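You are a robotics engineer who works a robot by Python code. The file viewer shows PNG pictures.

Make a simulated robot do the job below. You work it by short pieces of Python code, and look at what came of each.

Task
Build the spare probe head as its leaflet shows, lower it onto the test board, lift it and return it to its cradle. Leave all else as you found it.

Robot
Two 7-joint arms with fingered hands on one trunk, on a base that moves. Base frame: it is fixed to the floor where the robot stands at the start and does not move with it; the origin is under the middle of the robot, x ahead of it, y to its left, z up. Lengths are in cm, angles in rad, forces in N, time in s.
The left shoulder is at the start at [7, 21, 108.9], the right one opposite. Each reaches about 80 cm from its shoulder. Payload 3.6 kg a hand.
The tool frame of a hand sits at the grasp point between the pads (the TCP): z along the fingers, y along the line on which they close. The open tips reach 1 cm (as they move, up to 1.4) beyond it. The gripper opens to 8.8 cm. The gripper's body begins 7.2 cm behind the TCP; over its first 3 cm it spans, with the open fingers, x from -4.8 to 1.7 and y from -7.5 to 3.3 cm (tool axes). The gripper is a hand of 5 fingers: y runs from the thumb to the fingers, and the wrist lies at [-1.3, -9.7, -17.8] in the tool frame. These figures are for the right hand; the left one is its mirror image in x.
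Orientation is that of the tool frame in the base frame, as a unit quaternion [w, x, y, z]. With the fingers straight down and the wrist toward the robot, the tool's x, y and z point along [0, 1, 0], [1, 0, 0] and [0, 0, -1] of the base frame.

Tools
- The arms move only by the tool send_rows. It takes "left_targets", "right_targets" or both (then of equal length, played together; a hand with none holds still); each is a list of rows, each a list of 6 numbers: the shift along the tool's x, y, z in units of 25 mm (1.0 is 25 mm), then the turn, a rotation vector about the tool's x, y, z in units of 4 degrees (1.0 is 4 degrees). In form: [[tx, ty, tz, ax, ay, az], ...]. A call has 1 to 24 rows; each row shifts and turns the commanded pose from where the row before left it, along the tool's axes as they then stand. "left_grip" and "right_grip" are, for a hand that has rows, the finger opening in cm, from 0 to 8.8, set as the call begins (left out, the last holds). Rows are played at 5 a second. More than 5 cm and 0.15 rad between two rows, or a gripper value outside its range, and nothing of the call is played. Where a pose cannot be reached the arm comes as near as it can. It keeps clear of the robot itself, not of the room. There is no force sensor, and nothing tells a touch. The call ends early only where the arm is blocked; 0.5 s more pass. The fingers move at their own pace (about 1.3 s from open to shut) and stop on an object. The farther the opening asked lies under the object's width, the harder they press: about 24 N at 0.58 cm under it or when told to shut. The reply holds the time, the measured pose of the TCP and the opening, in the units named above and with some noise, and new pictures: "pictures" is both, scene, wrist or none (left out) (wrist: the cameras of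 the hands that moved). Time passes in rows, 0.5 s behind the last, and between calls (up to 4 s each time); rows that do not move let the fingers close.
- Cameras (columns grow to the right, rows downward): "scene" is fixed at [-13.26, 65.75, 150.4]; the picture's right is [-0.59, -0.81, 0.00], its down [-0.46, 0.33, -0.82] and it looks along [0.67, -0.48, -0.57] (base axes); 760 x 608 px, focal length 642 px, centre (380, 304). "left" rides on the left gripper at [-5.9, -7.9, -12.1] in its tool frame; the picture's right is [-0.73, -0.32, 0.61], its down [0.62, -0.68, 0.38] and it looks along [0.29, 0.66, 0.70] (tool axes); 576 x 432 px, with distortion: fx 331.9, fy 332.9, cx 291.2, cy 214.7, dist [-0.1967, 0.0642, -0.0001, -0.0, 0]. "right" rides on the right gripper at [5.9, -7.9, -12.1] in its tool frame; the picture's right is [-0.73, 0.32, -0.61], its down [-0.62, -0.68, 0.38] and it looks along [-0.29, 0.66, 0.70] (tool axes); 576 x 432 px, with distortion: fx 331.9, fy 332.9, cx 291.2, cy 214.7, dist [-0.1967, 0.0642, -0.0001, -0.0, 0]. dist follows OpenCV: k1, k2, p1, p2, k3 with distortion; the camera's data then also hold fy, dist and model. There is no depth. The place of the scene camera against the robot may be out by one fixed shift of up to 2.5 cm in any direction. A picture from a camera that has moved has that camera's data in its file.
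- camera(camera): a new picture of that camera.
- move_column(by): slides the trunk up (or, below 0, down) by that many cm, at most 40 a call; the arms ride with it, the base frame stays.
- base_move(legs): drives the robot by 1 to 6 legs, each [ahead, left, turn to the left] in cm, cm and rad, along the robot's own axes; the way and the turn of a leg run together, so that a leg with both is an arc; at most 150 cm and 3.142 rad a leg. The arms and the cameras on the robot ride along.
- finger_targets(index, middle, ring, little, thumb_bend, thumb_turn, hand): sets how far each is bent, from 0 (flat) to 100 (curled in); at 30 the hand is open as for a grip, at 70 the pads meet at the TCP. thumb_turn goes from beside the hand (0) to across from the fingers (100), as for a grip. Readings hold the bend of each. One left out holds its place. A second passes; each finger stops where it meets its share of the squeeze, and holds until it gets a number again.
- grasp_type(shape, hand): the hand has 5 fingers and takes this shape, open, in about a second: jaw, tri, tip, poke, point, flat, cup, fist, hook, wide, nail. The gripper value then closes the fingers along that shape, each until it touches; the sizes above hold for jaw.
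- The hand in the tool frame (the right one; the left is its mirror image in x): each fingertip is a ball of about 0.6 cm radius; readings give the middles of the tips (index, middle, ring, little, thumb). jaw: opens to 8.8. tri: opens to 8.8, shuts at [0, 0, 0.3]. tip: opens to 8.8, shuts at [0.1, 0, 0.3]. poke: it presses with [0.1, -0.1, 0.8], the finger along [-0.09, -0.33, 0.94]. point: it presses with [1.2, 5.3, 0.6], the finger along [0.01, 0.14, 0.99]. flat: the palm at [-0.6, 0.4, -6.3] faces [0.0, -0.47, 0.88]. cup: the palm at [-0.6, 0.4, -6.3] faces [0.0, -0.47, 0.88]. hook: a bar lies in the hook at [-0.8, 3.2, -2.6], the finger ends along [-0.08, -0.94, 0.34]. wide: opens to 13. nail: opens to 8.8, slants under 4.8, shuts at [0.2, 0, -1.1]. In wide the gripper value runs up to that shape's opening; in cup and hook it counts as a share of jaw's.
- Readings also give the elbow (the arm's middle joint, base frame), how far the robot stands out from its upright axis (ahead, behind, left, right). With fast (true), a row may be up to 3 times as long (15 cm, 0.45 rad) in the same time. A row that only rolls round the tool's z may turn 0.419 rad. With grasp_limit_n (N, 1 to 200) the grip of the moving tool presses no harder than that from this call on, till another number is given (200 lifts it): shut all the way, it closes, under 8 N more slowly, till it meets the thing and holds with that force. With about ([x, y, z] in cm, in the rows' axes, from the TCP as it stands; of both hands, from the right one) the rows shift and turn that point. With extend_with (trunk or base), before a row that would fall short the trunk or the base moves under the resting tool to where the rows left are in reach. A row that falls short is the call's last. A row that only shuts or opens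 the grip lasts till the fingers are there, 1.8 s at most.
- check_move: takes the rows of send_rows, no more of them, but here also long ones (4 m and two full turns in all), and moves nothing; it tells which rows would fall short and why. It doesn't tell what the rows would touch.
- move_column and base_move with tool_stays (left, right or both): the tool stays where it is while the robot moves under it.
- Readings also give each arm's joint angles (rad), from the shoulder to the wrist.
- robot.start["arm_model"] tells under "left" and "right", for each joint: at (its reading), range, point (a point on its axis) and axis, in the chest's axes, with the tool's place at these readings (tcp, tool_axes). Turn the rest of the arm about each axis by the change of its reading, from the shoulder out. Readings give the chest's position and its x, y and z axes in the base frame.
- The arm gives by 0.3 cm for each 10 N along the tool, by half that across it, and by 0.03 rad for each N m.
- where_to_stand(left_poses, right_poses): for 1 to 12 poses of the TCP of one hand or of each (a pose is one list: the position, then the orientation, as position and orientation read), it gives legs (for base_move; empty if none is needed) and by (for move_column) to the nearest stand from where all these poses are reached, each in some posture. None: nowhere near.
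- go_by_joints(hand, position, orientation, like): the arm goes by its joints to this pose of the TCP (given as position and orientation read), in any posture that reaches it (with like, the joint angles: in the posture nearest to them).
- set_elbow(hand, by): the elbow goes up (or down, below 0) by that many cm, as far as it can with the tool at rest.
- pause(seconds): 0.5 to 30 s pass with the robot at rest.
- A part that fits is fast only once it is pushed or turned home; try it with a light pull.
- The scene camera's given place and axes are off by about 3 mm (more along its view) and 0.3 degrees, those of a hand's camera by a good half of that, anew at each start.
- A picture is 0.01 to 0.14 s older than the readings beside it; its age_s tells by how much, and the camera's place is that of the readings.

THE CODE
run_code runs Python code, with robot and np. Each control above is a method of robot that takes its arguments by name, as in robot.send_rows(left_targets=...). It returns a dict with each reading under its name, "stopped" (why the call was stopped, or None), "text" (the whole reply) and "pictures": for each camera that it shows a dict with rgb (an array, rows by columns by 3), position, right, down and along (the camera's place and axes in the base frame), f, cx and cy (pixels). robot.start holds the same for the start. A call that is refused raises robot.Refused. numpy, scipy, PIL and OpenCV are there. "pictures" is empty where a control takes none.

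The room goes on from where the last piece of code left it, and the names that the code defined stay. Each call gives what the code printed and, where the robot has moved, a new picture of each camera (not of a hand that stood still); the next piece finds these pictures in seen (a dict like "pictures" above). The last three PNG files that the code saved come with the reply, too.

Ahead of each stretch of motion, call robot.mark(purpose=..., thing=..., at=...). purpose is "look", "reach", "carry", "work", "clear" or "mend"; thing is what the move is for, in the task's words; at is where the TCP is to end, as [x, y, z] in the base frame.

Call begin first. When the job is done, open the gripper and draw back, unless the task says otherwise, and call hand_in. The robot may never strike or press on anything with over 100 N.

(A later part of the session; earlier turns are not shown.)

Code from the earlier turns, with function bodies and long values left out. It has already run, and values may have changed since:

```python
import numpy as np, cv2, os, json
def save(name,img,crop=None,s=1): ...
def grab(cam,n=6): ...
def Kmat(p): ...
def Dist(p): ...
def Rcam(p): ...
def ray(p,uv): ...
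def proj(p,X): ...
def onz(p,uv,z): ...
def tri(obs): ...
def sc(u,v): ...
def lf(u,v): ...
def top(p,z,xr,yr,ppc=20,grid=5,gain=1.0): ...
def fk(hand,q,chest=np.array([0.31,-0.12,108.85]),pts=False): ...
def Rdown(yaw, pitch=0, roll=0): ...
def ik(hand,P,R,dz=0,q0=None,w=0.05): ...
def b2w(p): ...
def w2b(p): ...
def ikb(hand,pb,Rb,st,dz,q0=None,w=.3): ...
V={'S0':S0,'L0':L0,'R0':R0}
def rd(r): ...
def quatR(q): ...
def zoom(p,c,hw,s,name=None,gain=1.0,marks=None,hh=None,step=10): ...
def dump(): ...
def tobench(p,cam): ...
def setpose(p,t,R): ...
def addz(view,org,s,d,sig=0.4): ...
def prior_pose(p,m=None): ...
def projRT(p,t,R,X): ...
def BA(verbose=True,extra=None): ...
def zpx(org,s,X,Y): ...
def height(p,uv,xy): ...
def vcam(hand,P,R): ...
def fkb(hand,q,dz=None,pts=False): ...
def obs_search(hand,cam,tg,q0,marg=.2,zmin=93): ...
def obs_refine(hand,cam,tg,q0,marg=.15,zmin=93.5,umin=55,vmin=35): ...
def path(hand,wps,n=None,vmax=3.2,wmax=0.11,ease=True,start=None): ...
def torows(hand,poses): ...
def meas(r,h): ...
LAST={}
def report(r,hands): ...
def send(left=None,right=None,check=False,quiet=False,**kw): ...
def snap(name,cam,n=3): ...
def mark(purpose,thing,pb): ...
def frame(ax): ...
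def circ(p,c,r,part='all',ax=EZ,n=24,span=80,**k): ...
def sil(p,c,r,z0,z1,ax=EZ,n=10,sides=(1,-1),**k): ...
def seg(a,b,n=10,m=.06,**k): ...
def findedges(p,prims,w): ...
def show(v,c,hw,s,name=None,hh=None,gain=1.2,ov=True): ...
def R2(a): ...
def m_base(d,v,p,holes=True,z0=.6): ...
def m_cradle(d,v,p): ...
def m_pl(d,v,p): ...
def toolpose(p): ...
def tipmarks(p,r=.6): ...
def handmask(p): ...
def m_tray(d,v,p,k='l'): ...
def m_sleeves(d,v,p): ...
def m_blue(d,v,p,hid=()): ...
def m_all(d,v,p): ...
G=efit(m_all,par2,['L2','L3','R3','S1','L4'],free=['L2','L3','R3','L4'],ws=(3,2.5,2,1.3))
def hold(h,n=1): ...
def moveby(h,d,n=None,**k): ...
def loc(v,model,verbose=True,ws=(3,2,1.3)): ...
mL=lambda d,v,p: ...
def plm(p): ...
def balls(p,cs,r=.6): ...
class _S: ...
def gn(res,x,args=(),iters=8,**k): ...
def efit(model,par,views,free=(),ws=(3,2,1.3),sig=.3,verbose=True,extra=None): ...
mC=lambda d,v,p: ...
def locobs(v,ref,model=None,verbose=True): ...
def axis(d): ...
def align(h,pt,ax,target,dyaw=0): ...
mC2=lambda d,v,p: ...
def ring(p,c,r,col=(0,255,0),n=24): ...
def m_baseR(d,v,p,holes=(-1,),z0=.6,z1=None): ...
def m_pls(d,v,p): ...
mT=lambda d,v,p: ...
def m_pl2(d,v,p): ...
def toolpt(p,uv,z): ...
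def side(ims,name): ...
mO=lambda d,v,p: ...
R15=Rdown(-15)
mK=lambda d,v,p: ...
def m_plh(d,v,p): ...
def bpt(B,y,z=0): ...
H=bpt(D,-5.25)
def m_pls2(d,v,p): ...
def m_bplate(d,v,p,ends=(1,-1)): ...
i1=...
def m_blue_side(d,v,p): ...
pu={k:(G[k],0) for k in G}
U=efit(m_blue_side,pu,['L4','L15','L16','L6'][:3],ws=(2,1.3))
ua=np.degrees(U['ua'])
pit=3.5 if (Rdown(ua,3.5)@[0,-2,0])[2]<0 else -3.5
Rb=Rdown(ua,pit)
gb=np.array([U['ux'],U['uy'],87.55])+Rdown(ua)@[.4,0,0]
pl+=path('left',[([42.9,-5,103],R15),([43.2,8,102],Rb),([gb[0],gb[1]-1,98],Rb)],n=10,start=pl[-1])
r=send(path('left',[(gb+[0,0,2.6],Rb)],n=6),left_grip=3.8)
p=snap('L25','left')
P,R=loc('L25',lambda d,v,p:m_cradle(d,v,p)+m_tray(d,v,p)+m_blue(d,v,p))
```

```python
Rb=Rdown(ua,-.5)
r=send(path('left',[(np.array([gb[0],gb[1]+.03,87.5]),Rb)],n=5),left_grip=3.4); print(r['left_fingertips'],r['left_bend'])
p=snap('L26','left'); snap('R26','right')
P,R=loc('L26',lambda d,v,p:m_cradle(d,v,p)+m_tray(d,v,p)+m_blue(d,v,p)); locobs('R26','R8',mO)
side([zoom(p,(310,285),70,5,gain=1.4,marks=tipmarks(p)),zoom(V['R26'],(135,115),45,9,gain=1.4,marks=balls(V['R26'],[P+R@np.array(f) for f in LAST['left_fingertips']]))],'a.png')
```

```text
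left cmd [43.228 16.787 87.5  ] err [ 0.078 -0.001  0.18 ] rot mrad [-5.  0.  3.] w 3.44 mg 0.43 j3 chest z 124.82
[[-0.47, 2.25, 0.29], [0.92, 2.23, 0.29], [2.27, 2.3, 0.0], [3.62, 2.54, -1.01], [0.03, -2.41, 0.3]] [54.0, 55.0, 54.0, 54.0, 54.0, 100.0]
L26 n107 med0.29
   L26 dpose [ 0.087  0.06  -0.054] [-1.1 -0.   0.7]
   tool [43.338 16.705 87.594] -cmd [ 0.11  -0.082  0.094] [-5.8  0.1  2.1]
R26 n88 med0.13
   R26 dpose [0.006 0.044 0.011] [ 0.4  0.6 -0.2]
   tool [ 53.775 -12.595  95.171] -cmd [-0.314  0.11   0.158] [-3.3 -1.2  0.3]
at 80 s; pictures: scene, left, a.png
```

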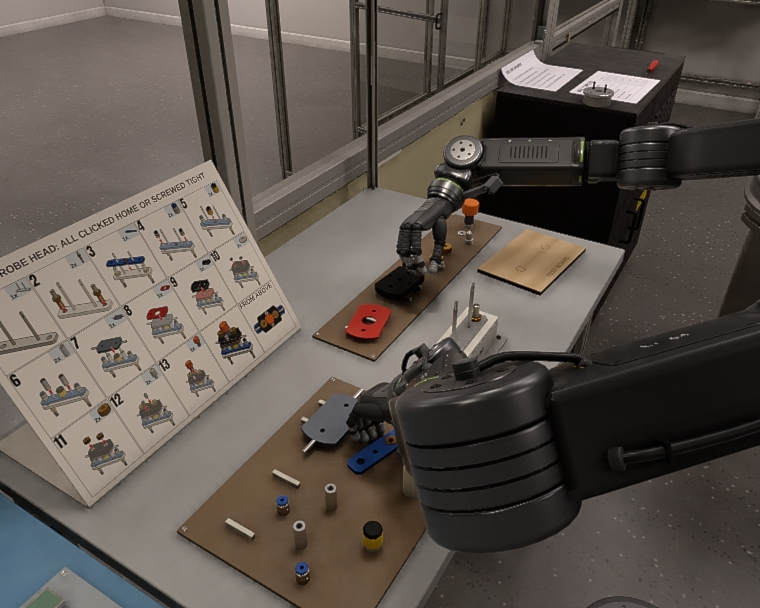

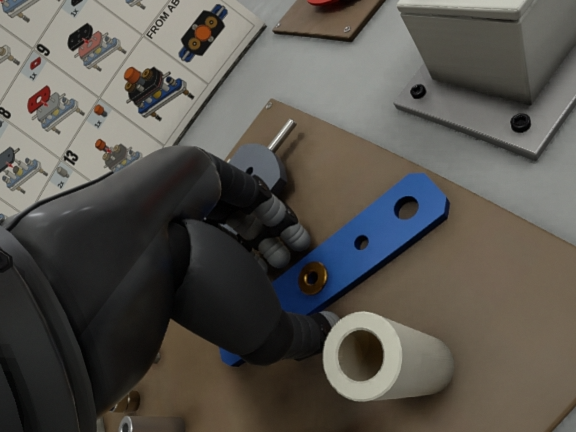

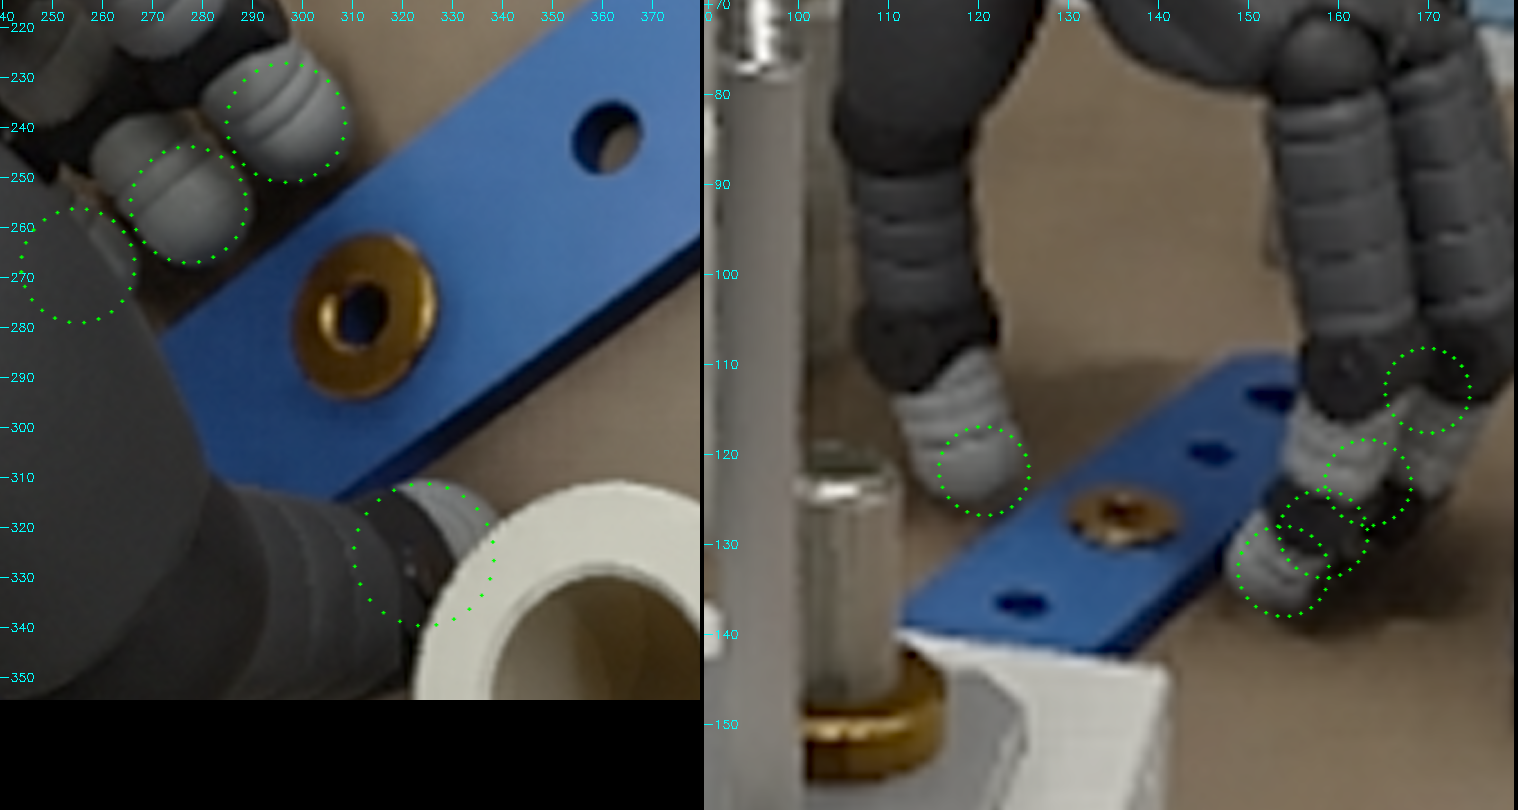

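```python
r=send(moveby('left',[0,0,-.2],n=1),grasp_limit_n=12)
r=robot.finger_targets(index=66,middle=66,thumb_bend=66,hand='left'); LAST.update(rd(r)); print(r['left_fingertips'],r['left_bend']); report(r,['left'])
p=snap('L27','left'); snap('R27','right')
P,R=loc('L27',lambda d,v,p:m_cradle(d,v,p)+m_tray(d,v,p)); locobs('R27','R8',mO)
side([zoom(p,(310,285),70,5,gain=1.4),zoom(V['R27'],(135,115),45,9,gain=1.4)],'a.png')
```

```text
left cmd [43.228 16.787 87.3  ] err [ 0.062 -0.015  0.37 ] rot mrad [-3.  1.  0.] w 3.44 mg 0.43 j3 chest z 124.67
[[-0.6, 1.91, 0.45], [1.04, 1.95, 0.43], [2.27, 2.3, 0.0], [3.62, 2.54, -1.01], [0.11, -2.18, 0.34]] [57.0, 57.0, 54.0, 54.0, 61.0, 100.0]
left cmd [43.228 16.787 87.3  ] err [ 0.003 -0.078  0.44 ] rot mrad [-2.  4.  0.] w 2.68 mg 0.43 j3 chest z 124.82
L27 n41 med0.22
   L27 dpose [ 0.075 -0.075 -0.054] [-0.8  1.1  0.4]
   tool [43.227 16.628 87.644] -cmd [-0.001 -0.16   0.344] [-1.7  4.9  2.2]
R27 n86 med0.17
   R27 dpose [-0.093  0.009  0.041] [0.8 0.3 0. ]
   tool [ 53.677 -12.625  95.206] -cmd [-0.412  0.08   0.193] [-3.  -1.5  0.5]
at 82 s; pictures: scene, left, a.png
```

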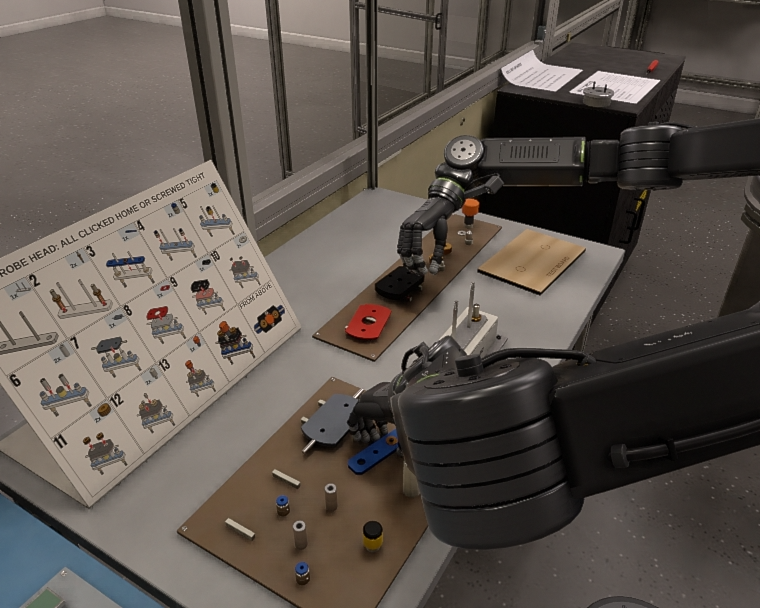

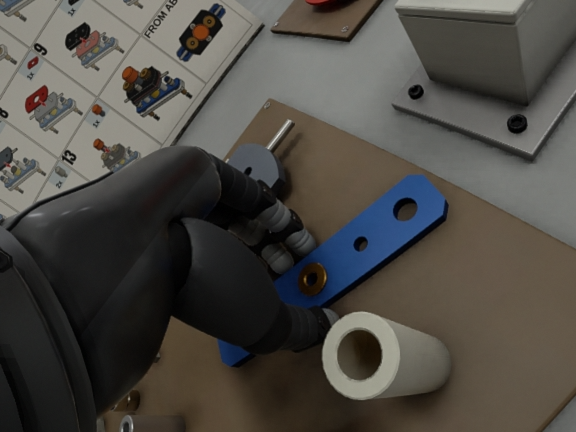

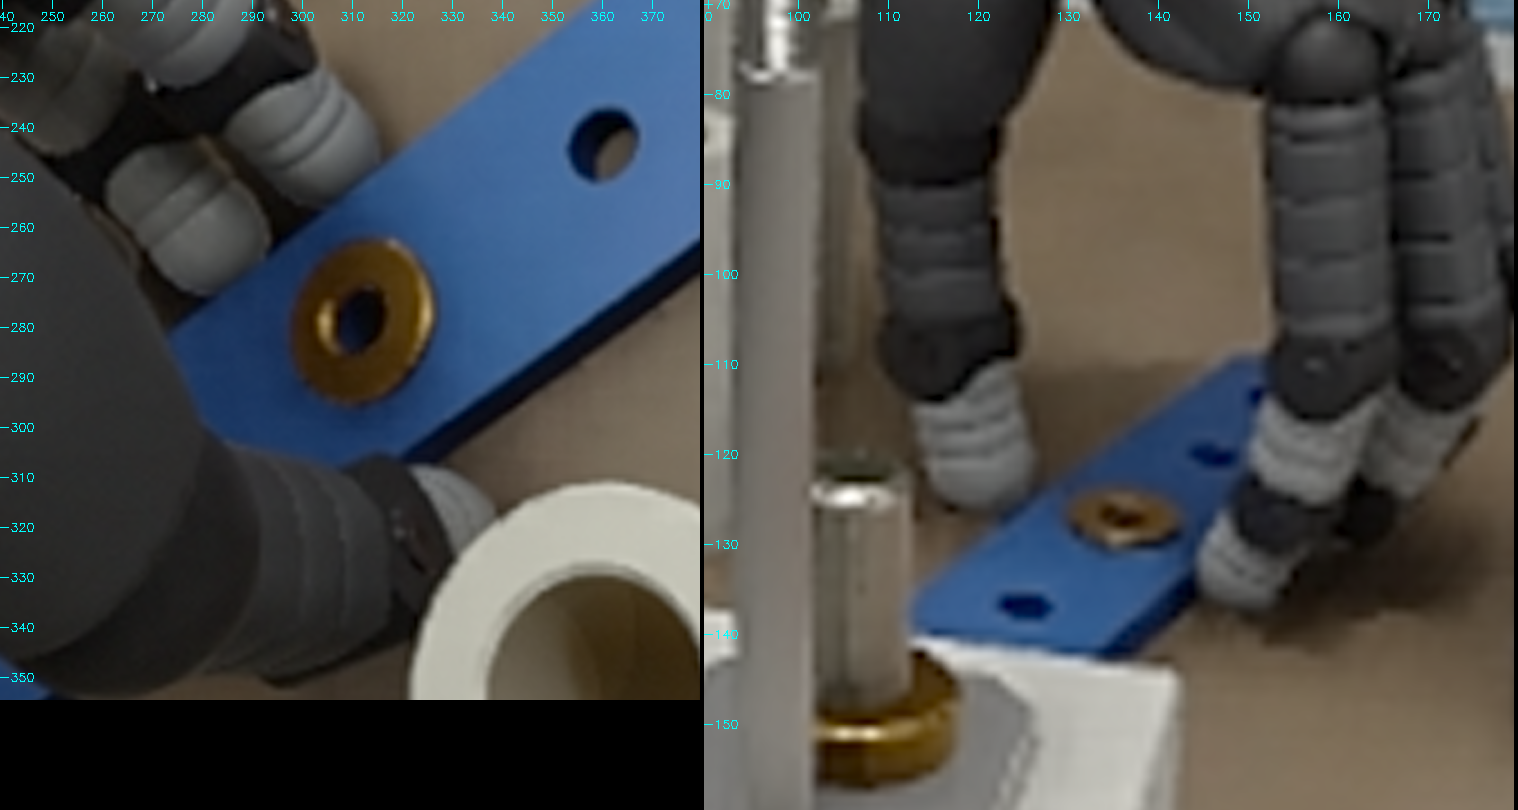

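```python
r=send(moveby('left',[0,0,.25],n=1)); print(r['left_fingertips'],r['left_bend'])
r=robot.finger_targets(index=68,middle=68,thumb_bend=70,hand='left'); LAST.update(rd(r)); print(r['left_fingertips'],r['left_bend']); report(r,['left'])
mark('carry','blue plate onto the studs',[42.8,-2.9,93.4])
r=send(moveby('left',[0,0,1.4],n=3)); print(r['left_fingertips'],r['left_bend'])
p=snap('L28','left'); snap('R28','right')
P,R=loc('L28',lambda d,v,p:m_cradle(d,v,p)+m_tray(d,v,p)); locobs('R28','R8',mO)
side([zoom(p,(330,270),110,3,gain=1.4),zoom(V['R28'],(135,115),45,9,gain=1.4)],'a.png')
```

```text
left cmd [43.228 16.787 87.55 ] err [ 0.024 -0.054  0.19 ] rot mrad [-2.  4.  0.] w 2.68 mg 0.43 j3 chest z 124.81
[[-0.6, 1.91, 0.45], [1.0, 1.97, 0.47], [2.27, 2.3, 0.0], [3.62, 2.54, -1.01], [0.11, -2.18, 0.34]] [57.0, 57.0, 54.0, 54.0, 61.0, 100.0]
[[-0.63, 1.57, 0.52], [0.97, 1.62, 0.5], [2.27, 2.3, 0.0], [3.62, 2.54, -1.01], [0.04, -1.74, 0.28]] [58.0, 59.0, 54.0, 54.0, 65.0, 100.0]
left cmd [43.228 16.787 87.55 ] err [ 0.076 -0.032  0.16 ] rot mrad [-1.  2.  2.] w 2.03 mg 0.43 j3 chest z 124.85
left cmd [43.228 16.787 88.95 ] err [-0.026 -0.044 -0.07 ] rot mrad [-1.  2.  3.] w 0.63 mg 0.41 j3 chest z 124.96
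[[-0.62, 1.28, 0.51], [0.95, 1.51, 0.5], [2.27, 2.3, 0.0], [3.62, 2.54, -1.01], [-0.01, -0.81, 0.34]] [62.0, 61.0, 54.0, 54.0, 71.0, 100.0]
L28 n42 med0.17
   L28 dpose [ 0.094 -0.018 -0.059] [-0.3  1.3  1.6]
   tool [43.266 16.685 88.835] -cmd [ 0.038 -0.102 -0.115] [-3.5  2.5  3.3]
R28 n89 med0.16
   R28 dpose [-0.004  0.041  0.031] [ 0.1  0.4 -0.2]
   tool [ 53.768 -12.601  95.189] -cmd [-0.322  0.104  0.176] [-3.6 -1.5  0.4]
at 84 s; pictures: scene, left, a.png
```

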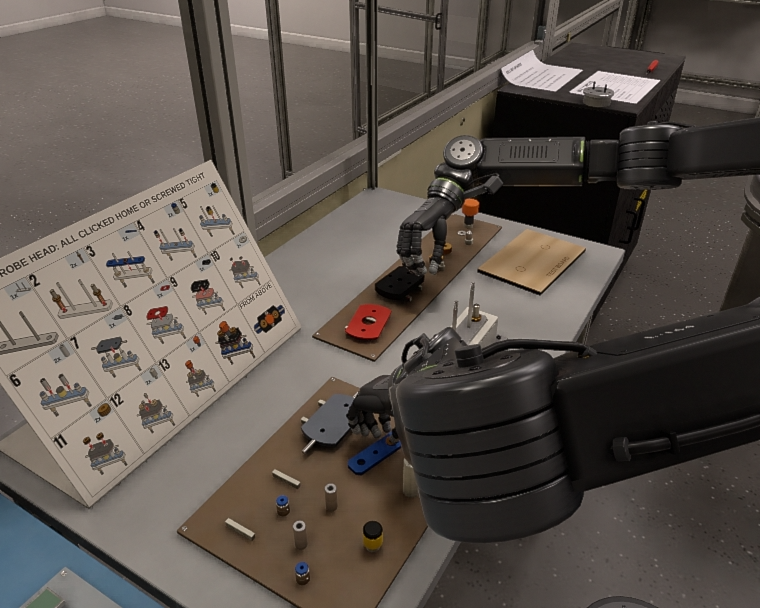

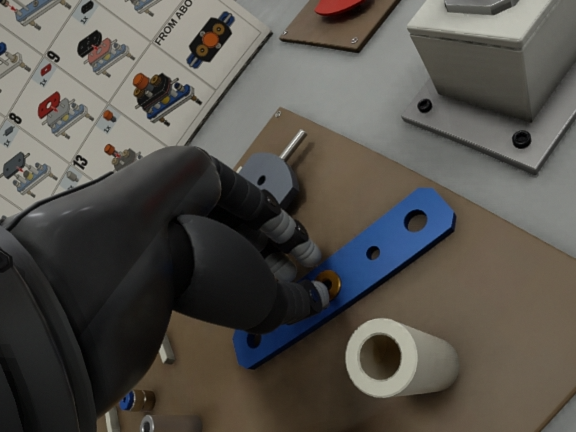

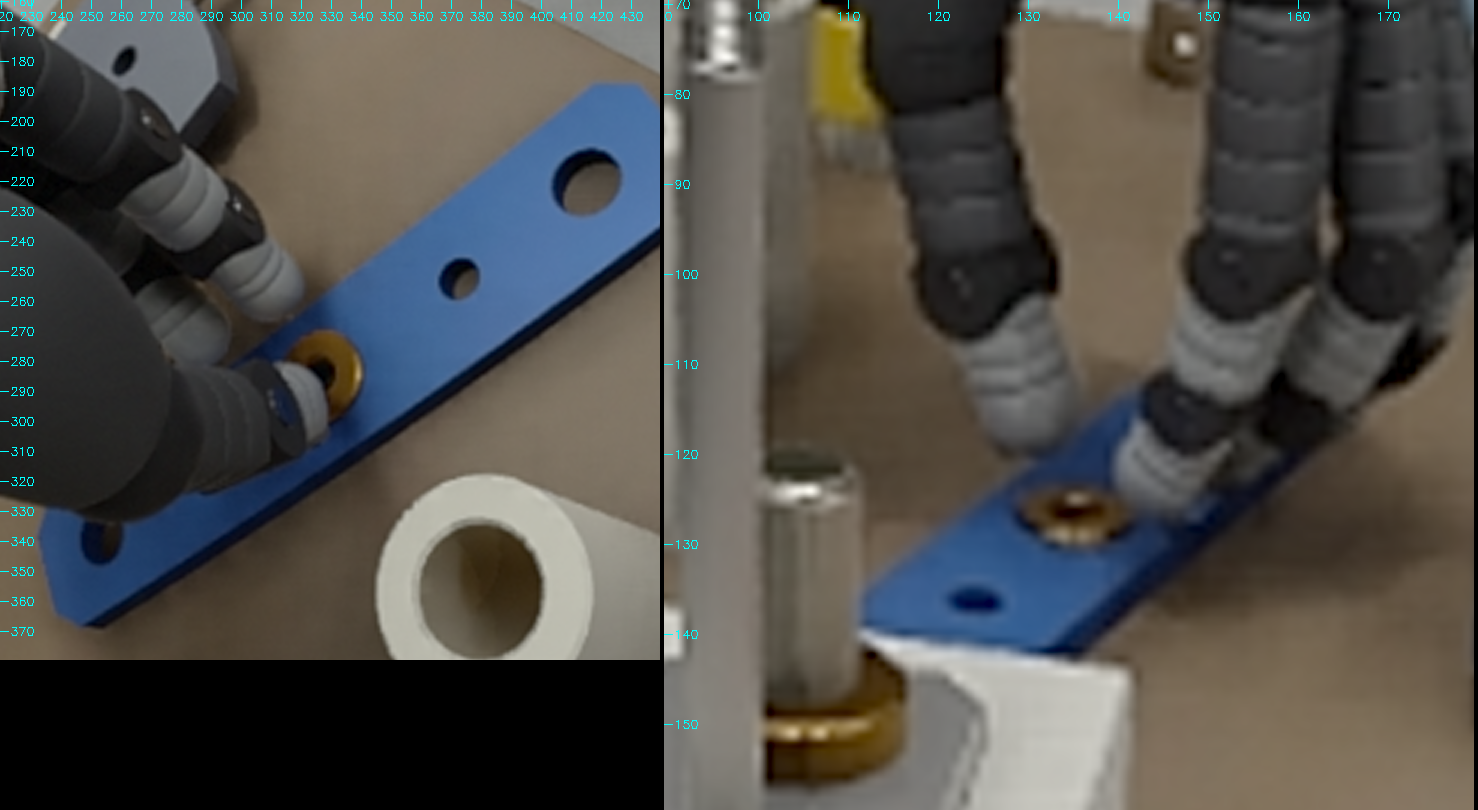

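```python
def section(p,yl):
    c=np.array([U['ux'],U['uy'],U['uz']]); R=R2(U['ua']); pts=[]
    for a,b in (((-1.31,0),(1.31,0)),((-1.31,0),(-1.31,-.56)),((1.31,0),(1.31,-.56)),((-3.5,-.56),(3.5,-.56))):
        for t in np.linspace(0,1,int(np.hypot(a[0]-b[0],a[1]-b[1])/.14)+1): pts.append(c+R@[a[0]+(b[0]-a[0])*t,yl,a[1]+(b[1]-a[1])*t])
    return proj(p,pts)
ims=[]
for v in ('R26','R27'):
    ims.append(zoom(V[v],(137,122),30,15,hh=22,gain=1.5,marks=[(section(V[v],.35),(0,255,0)),(section(V[v],-.2)[-24:],(255,0,0))]))
side(ims,'a.png')
for v in ('L26','L27'): print(toolpose(V[v])[0])
X,e=tri([(V['L26'],(297.5,238)),(V['R26'],(152.3,131.5))]); print('index',X,e)
X,e=tri([(V['L26'],(326,324)),(V['R26'],(119.8,120.2))]); print('thumb',X,e)
```

```text
[43.338 16.705 87.594]
[43.227 16.628 87.644]
index [45.171 15.512 87.544] [array([-0., -0.]), array([-0.,  0.])]
thumb [40.923 17.256 87.513] [array([-1. , -0.3]), array([-0.3,  0.2])]
at 84 s; pictures: a.png
```

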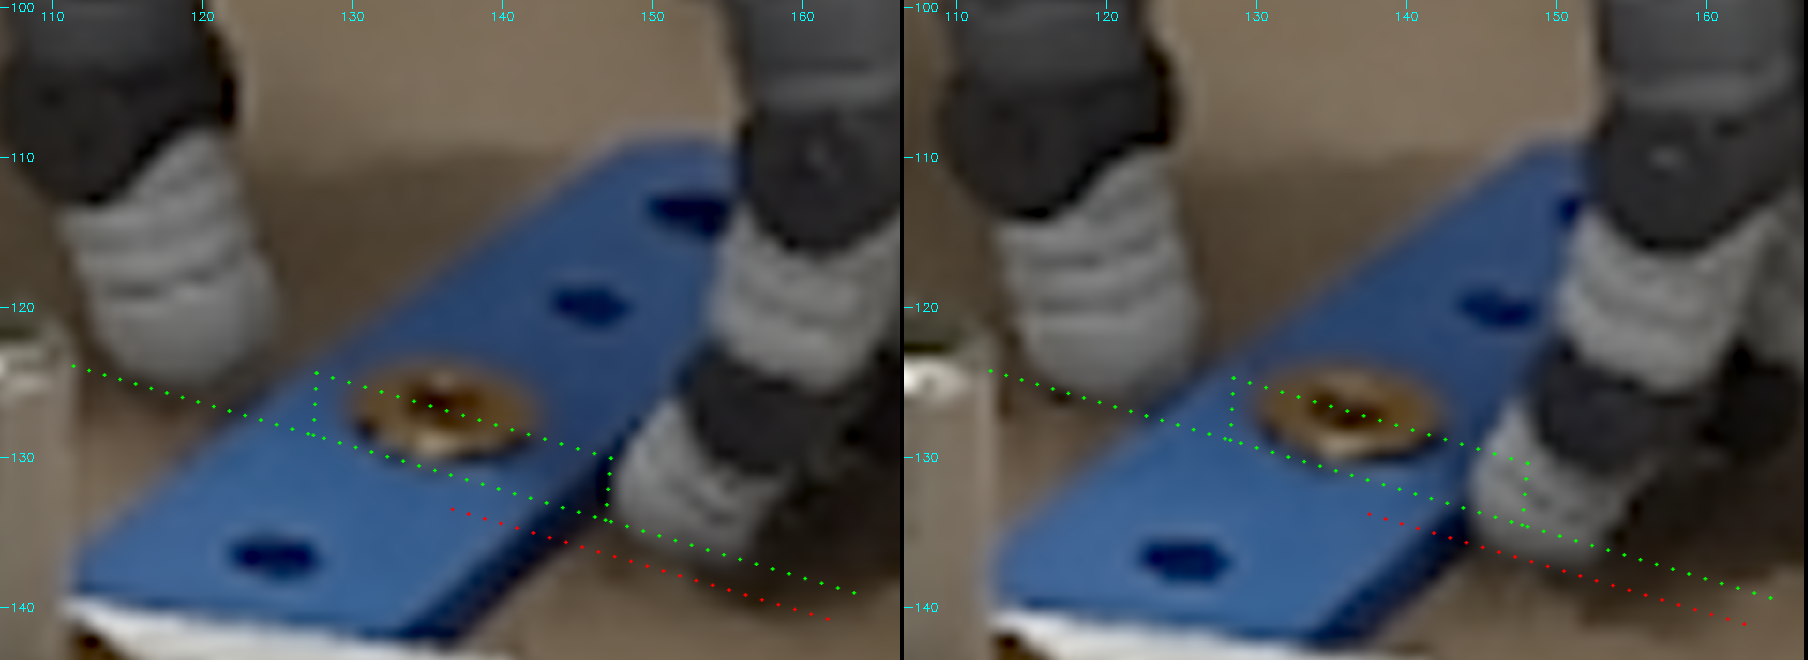

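```python
pu={k:(G[k],0) for k in G}; pu.update({k:(U[k],0) for k in U if k[0]=='u'}); pu.update(ux=(U['ux'],.2),uy=(U['uy'],.2),ua=(U['ua'],.03))
U=efit(m_blue_side,pu,['L28'],ws=(4,2.5,1.3)); G.update({k:U[k] for k in U if k[0]=='u'})
ua=np.degrees(U['ua']); Rb=Rdown(ua); gb=np.array([U['ux'],U['uy'],87.5])+Rb@[-1.7,0,0]
mark('mend','take the blue plate with the nails',gb)
r=send(path('left',[(np.array([43.3,15.6,93.6]),Rb)],n=4),left_grip=3.5)
r=robot.grasp_type(shape='nail',hand='left'); LAST.update(rd(r)); print(r['left_fingertips'])
pl=path('left',[np.array([gb[0]+.1,gb[1],92.8])],n=3)+path('left',[np.array([gb[0],gb[1],89.3])],n=5,start=(np.array([gb[0]+.1,gb[1],92.8]),Rb))
r=send(pl,left_grip=3.6); print(r['left_fingertips'],r['left_bend'])
p=snap('L29','left'); snap('R29','right')
P,R=loc('L29',lambda d,v,p:m_cradle(d,v,p)+m_tray(d,v,p)+m_blue(d,v,p)); locobs('R29','R8',mO)
side([zoom(p,(310,280),100,4,gain=1.4,marks=tipmarks(p)),zoom(V['R29'],(130,100),55,8,gain=1.4,marks=[section(V['R29'],-1.7)])],'a.png')
```

```text
L28 n79 med0.13
  ux=42.989(3) uy=16.411(3) ua=-0.287(1)
left cmd [43.3 15.6 93.6] err [-0.068 -0.06   0.14 ] rot mrad [-2.  4.  0.] w 3.15 mg 0.43 j3 chest z 124.96
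[[-0.18, 4.59, 0.33], [0.67, -0.32, -3.62], [2.11, -0.64, -4.38], [3.14, -0.68, -4.74], [-0.04, -4.97, 0.1]]
left cmd [42.507 14.781 89.3  ] err [ 0.253 -0.009  0.12 ] rot mrad [-2. -1. -2.] w 3.62 mg 0.43 j3 chest z 124.76
[[0.01, 2.34, -1.09], [0.75, -0.35, -3.82], [2.16, -0.54, -4.63], [3.12, -0.73, -5.17], [0.05, -2.29, -1.09]] [62.0, 93.0, 95.0, 96.0, 41.0, 100.0]
L29 n94 med0.17
   L29 dpose [ 0.093 -0.082  0.031] [-0.9  1.2  0.8]
   tool [42.802 14.675 89.401] -cmd [ 0.295 -0.106  0.101] [-2.9 -0.  -1.1]
R29 n88 med0.20
   R29 dpose [ 0.042  0.063 -0.006] [-0.3 -0.1 -0.4]
   tool [ 53.821 -12.585  95.15 ] -cmd [-0.269  0.12   0.137] [-4.1 -1.9  0.1]
at 89 s; pictures: scene, left, a.png
```

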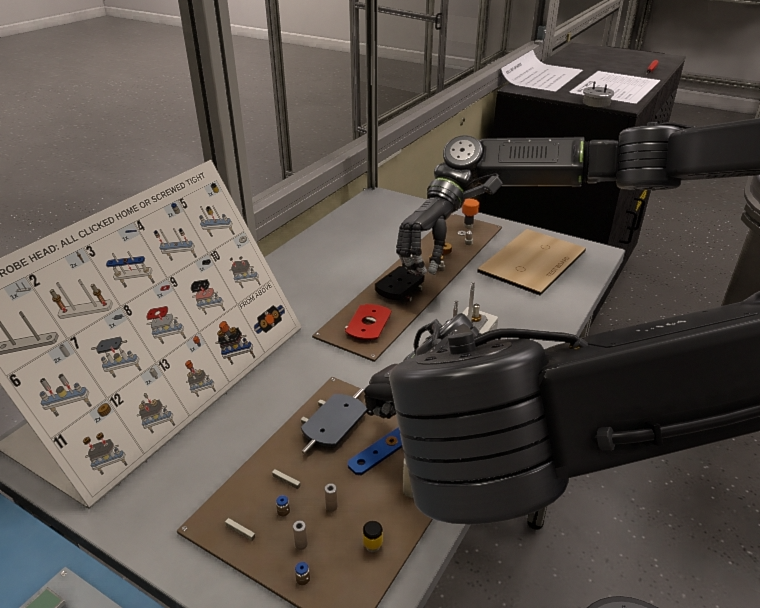

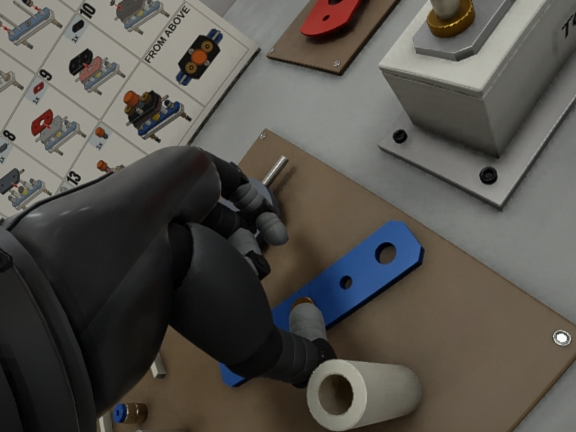

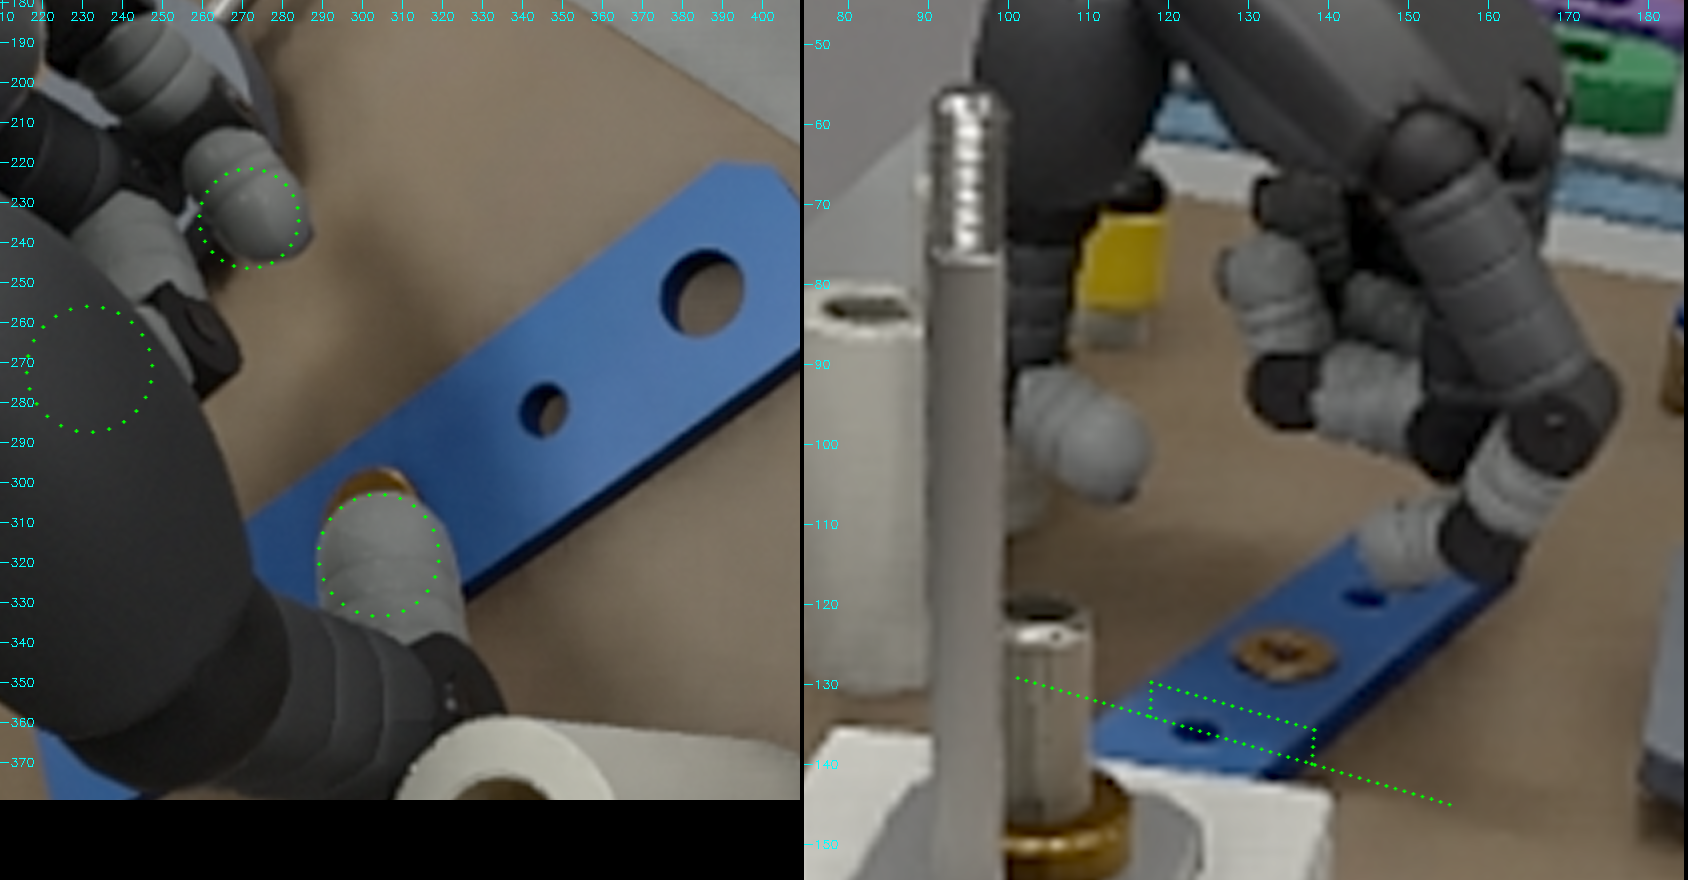

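```python
gb=np.array([U['ux'],U['uy'],86.6])+Rb@[-1.5,.25,0]; print(gb)
pl=path('left',[np.array([gb[0],gb[1],89.2])],n=2); pl+=path('left',[gb],n=5,start=pl[-1])
r=send(pl,left_grip=3.3); print(r['left_fingertips'],r['left_bend'])
p=snap('L30','left'); snap('R30','right')
P,R=loc('L30',lambda d,v,p:m_cradle(d,v,p)+m_tray(d,v,p)+m_blue(d,v,p)); locobs('R30','R8',mO)
side([zoom(p,(300,280),80,5,gain=1.4,marks=tipmarks(p)),zoom(V['R30'],(130,110),45,10,gain=1.4,marks=[section(V['R30'],-1.5)])],'a.png')
```

```text
[42.804 14.901 86.6  ]
left cmd [42.804 14.901 86.6  ] err [ 0.007 -0.01   0.03 ] rot mrad [-4. -2.  0.] w 3.36 mg 0.42 j3 chest z 124.71
[[-0.07, 2.34, -0.99], [0.75, -0.35, -3.82], [2.16, -0.54, -4.63], [3.12, -0.73, -5.17], [-0.13, -2.31, -1.12]] [64.0, 93.0, 95.0, 96.0, 43.0, 100.0]
L30 n96 med0.18
   L30 dpose [ 0.111 -0.102  0.006] [-0.9  0.7  1. ]
   tool [42.871 14.824 86.601] -cmd [ 0.068 -0.078  0.001] [-3.8 -0.9  0.7]
R30 n88 med0.15
   R30 dpose [ 0.01   0.036 -0.007] [ 0.2  0.4 -0.5]
   tool [ 53.785 -12.607  95.153] -cmd [-0.305  0.098  0.139] [-3.5 -1.4 -0. ]
at 90 s; pictures: scene, left, a.png
```

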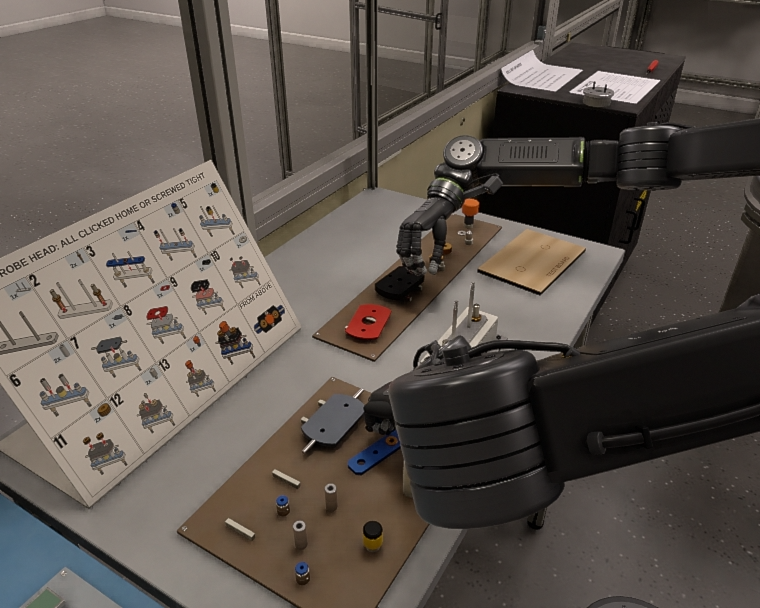

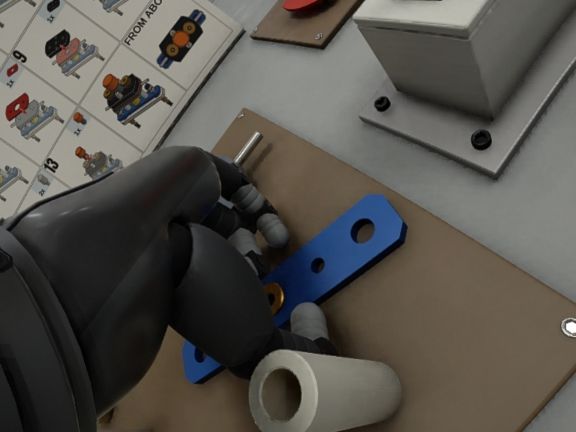

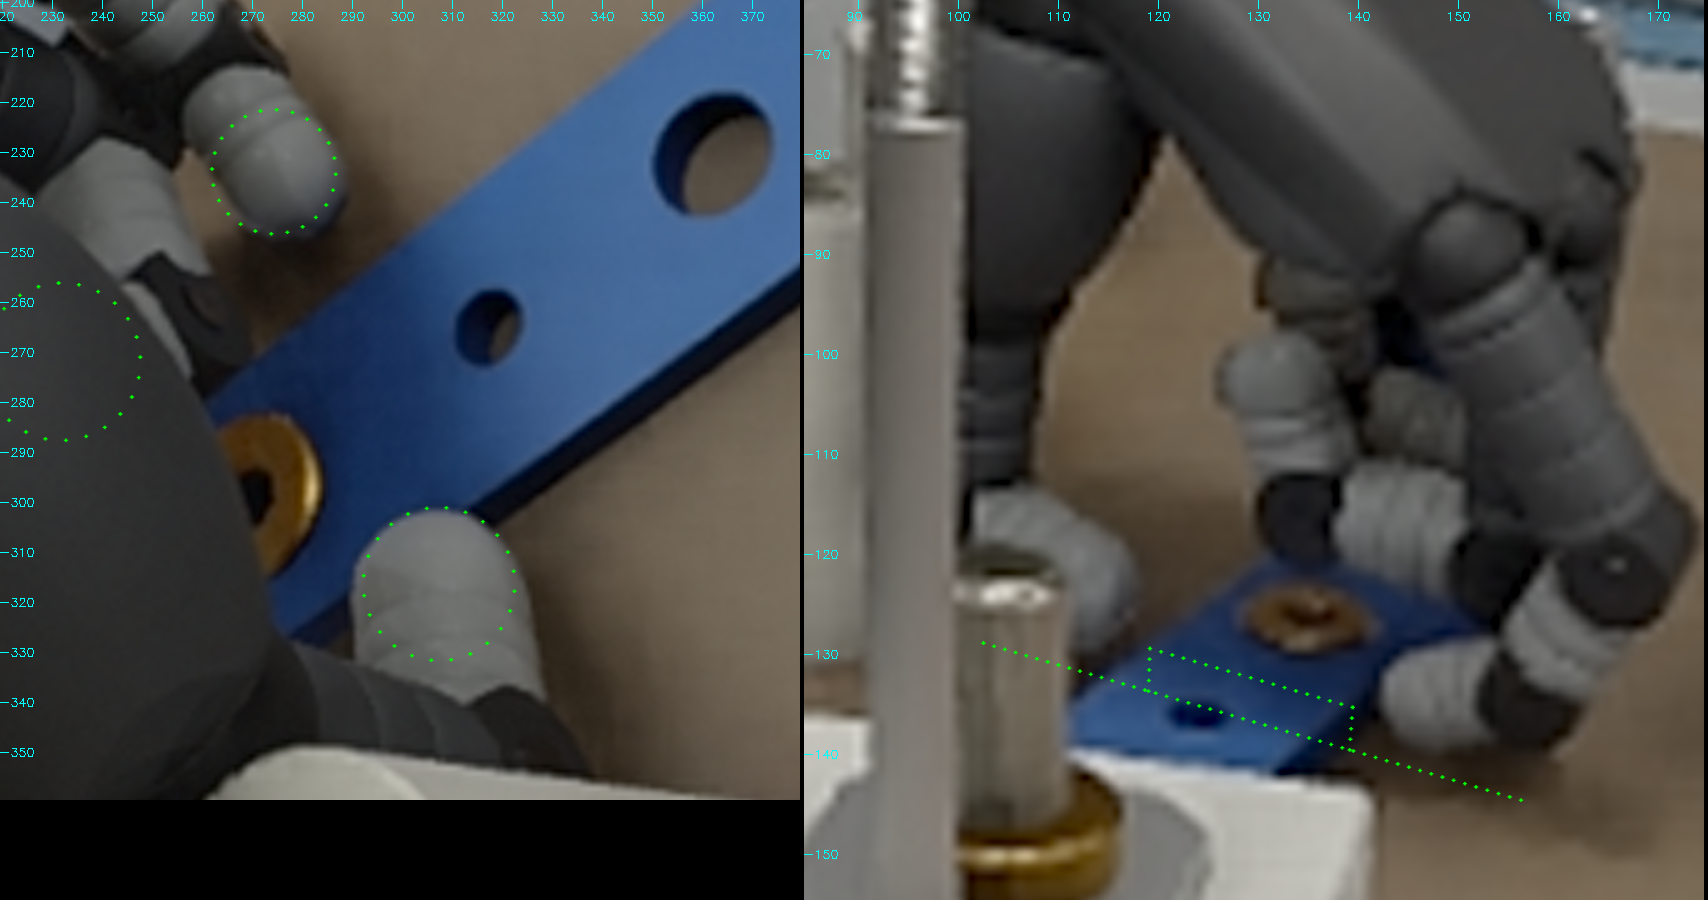

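```python
r=send(moveby('left',[0,0,-.45],n=2)); print(r['left_fingertips'],r['left_bend'])
p=snap('L31','left'); snap('R31','right')
P,R=loc('L31',lambda d,v,p:m_cradle(d,v,p)+m_tray(d,v,p)+m_blue(d,v,p)); locobs('R31','R8',mO)
side([zoom(p,(300,280),70,5,gain=1.4),zoom(V['R31'],(130,125),35,12,hh=28,gain=1.4,marks=[section(V['R31'],-1.5)])],'a.png')
```

```text
left cmd [42.804 14.901 86.15 ] err [ 0.11 -0.02  0.1 ] rot mrad [-4. -2.  0.] w 3.44 mg 0.42 j3 chest z 124.69
[[-0.07, 2.34, -0.99], [0.75, -0.35, -3.82], [2.16, -0.54, -4.63], [3.12, -0.73, -5.17], [-0.13, -2.31, -1.12]] [64.0, 93.0, 95.0, 96.0, 43.0, 100.0]
L31 n93 med0.19
   L31 dpose [ 0.096 -0.097 -0.025] [0.3 0.9 0.8]
   tool [42.916 14.777 86.188] -cmd [ 0.112 -0.124  0.038] [-5.  -2.1 -0.3]
R31 n87 med0.16
   R31 dpose [0.016 0.035 0.008] [ 0.2  0.6 -0.2]
   tool [ 53.786 -12.607  95.166] -cmd [-0.304  0.098  0.152] [-3.6 -1.3  0.3]
at 91 s; pictures: scene, left, a.png
```

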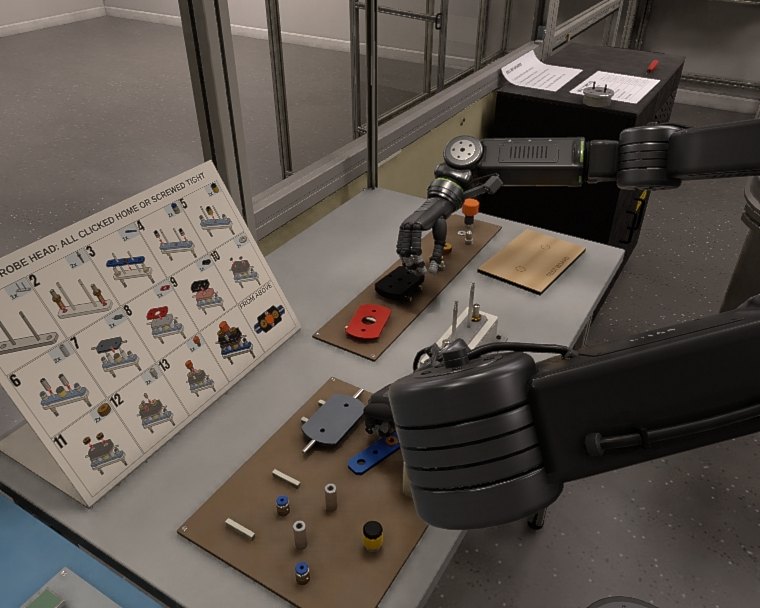

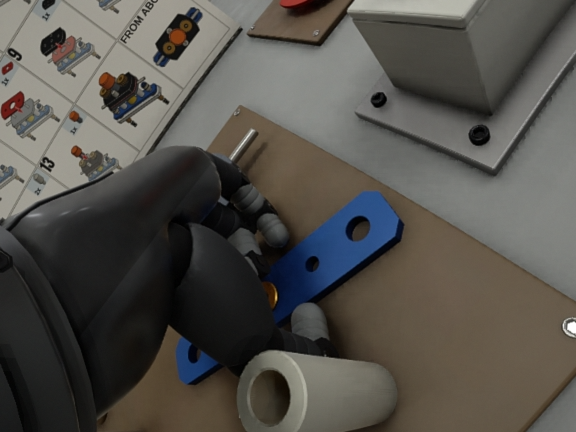

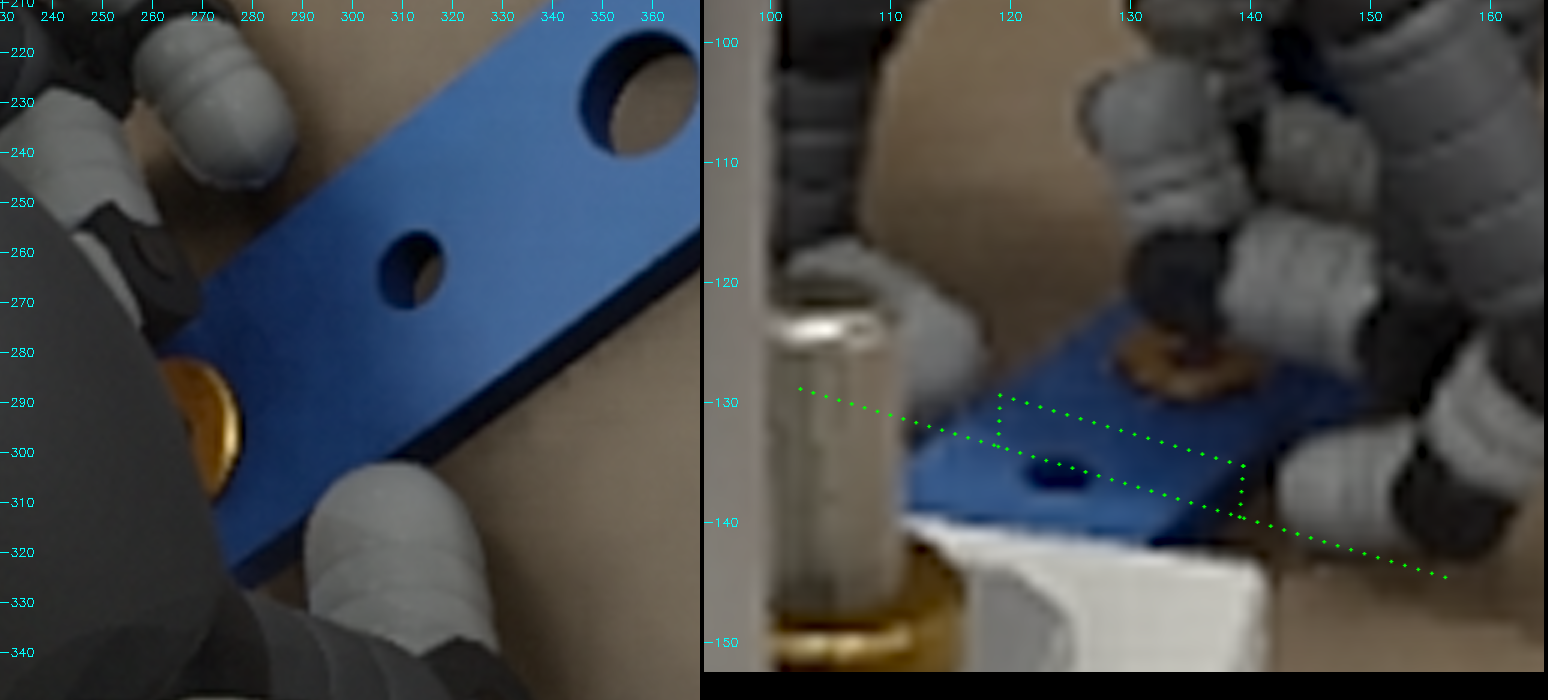

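```python
r=send(moveby('left',[0,0,-.13],n=1))
r=send(hold('left'),left_grip=0,grasp_limit_n=5); print(r['left_fingertips'],r['left_bend'])
p=snap('L32','left'); snap('R32','right')
i1=[zoom(p,(295,275),55,5,gain=1.4),zoom(V['R32'],(130,125),30,10,hh=28,gain=1.4)]
side(i1,'a.png')
```

```text
left cmd [42.804 14.901 86.02 ] err [ 0.154 -0.071  0.19 ] rot mrad [-3. -4.  0.] w 3.4 mg 0.42 j3 chest z 124.7
left cmd [42.804 14.901 86.02 ] err [-0.079 -0.007  0.16 ] rot mrad [-5. -4.  0.] w 2.41 mg 0.42 j3 chest z 124.66
[[-0.27, 1.64, -0.97], [0.75, -0.35, -3.82], [2.16, -0.54, -4.63], [3.12, -0.73, -5.17], [0.0, -2.03, -1.08]] [71.0, 93.0, 95.0, 96.0, 50.0, 100.0]
at 93 s; pictures: scene, left, a.png
```

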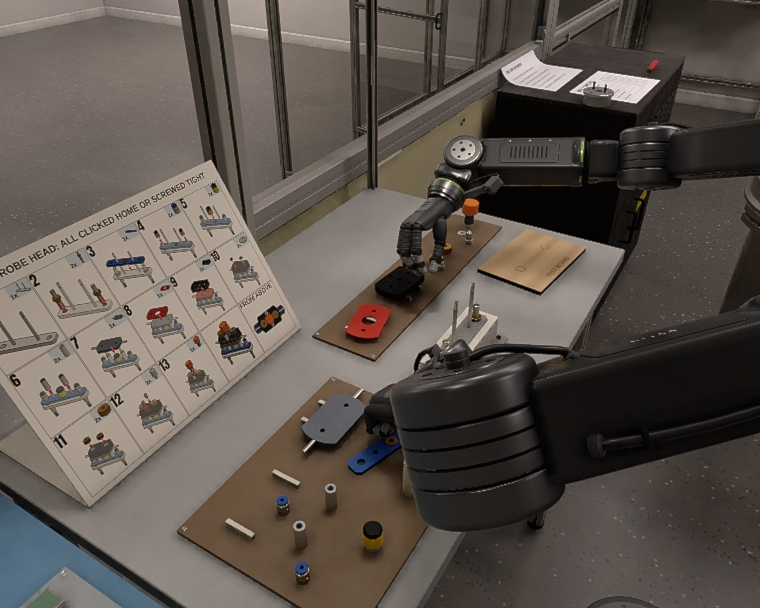

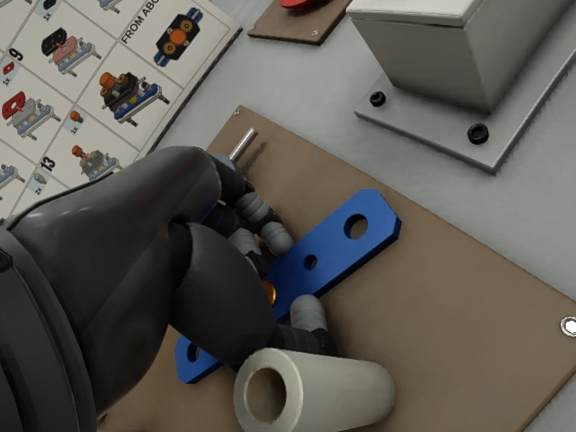

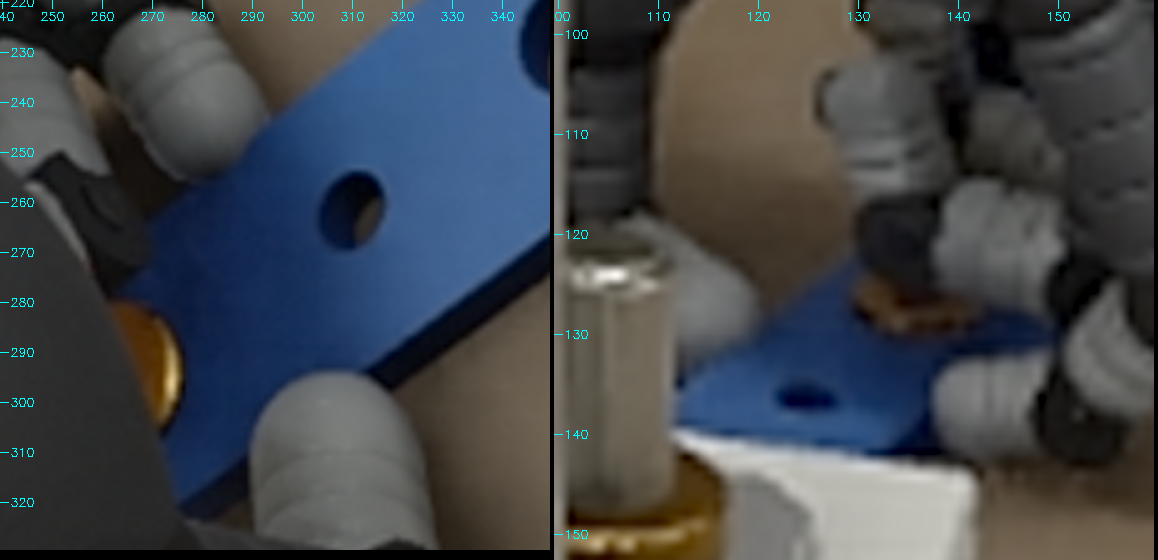

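```python
mark('carry','blue plate onto the studs',[42.8,-4.8,92.6])
r=send(moveby('left',[0.1,0,1.8],n=3,ease=False)); print(r['left_fingertips'],r['left_bend'])
p=snap('L33','left'); snap('R33','right')
side([zoom(p,(295,275),130,3,gain=1.4),zoom(V['R33'],(130,118),45,9,hh=40,gain=1.4)],'a.png')
```

```text
left cmd [42.904 14.901 87.82 ] err [-0.173 -0.096 -0.11 ] rot mrad [-3. -4.  0.] w 2.13 mg 0.43 j3 chest z 124.65
[[-0.27, 1.64, -0.97], [0.66, -0.36, -4.76], [2.09, -0.53, -5.33], [3.15, -0.54, -5.73], [-0.23, -1.79, -1.14]] [71.0, 99.0, 100.0, 100.0, 50.0, 100.0]
at 94 s; pictures: scene, left, a.png
```

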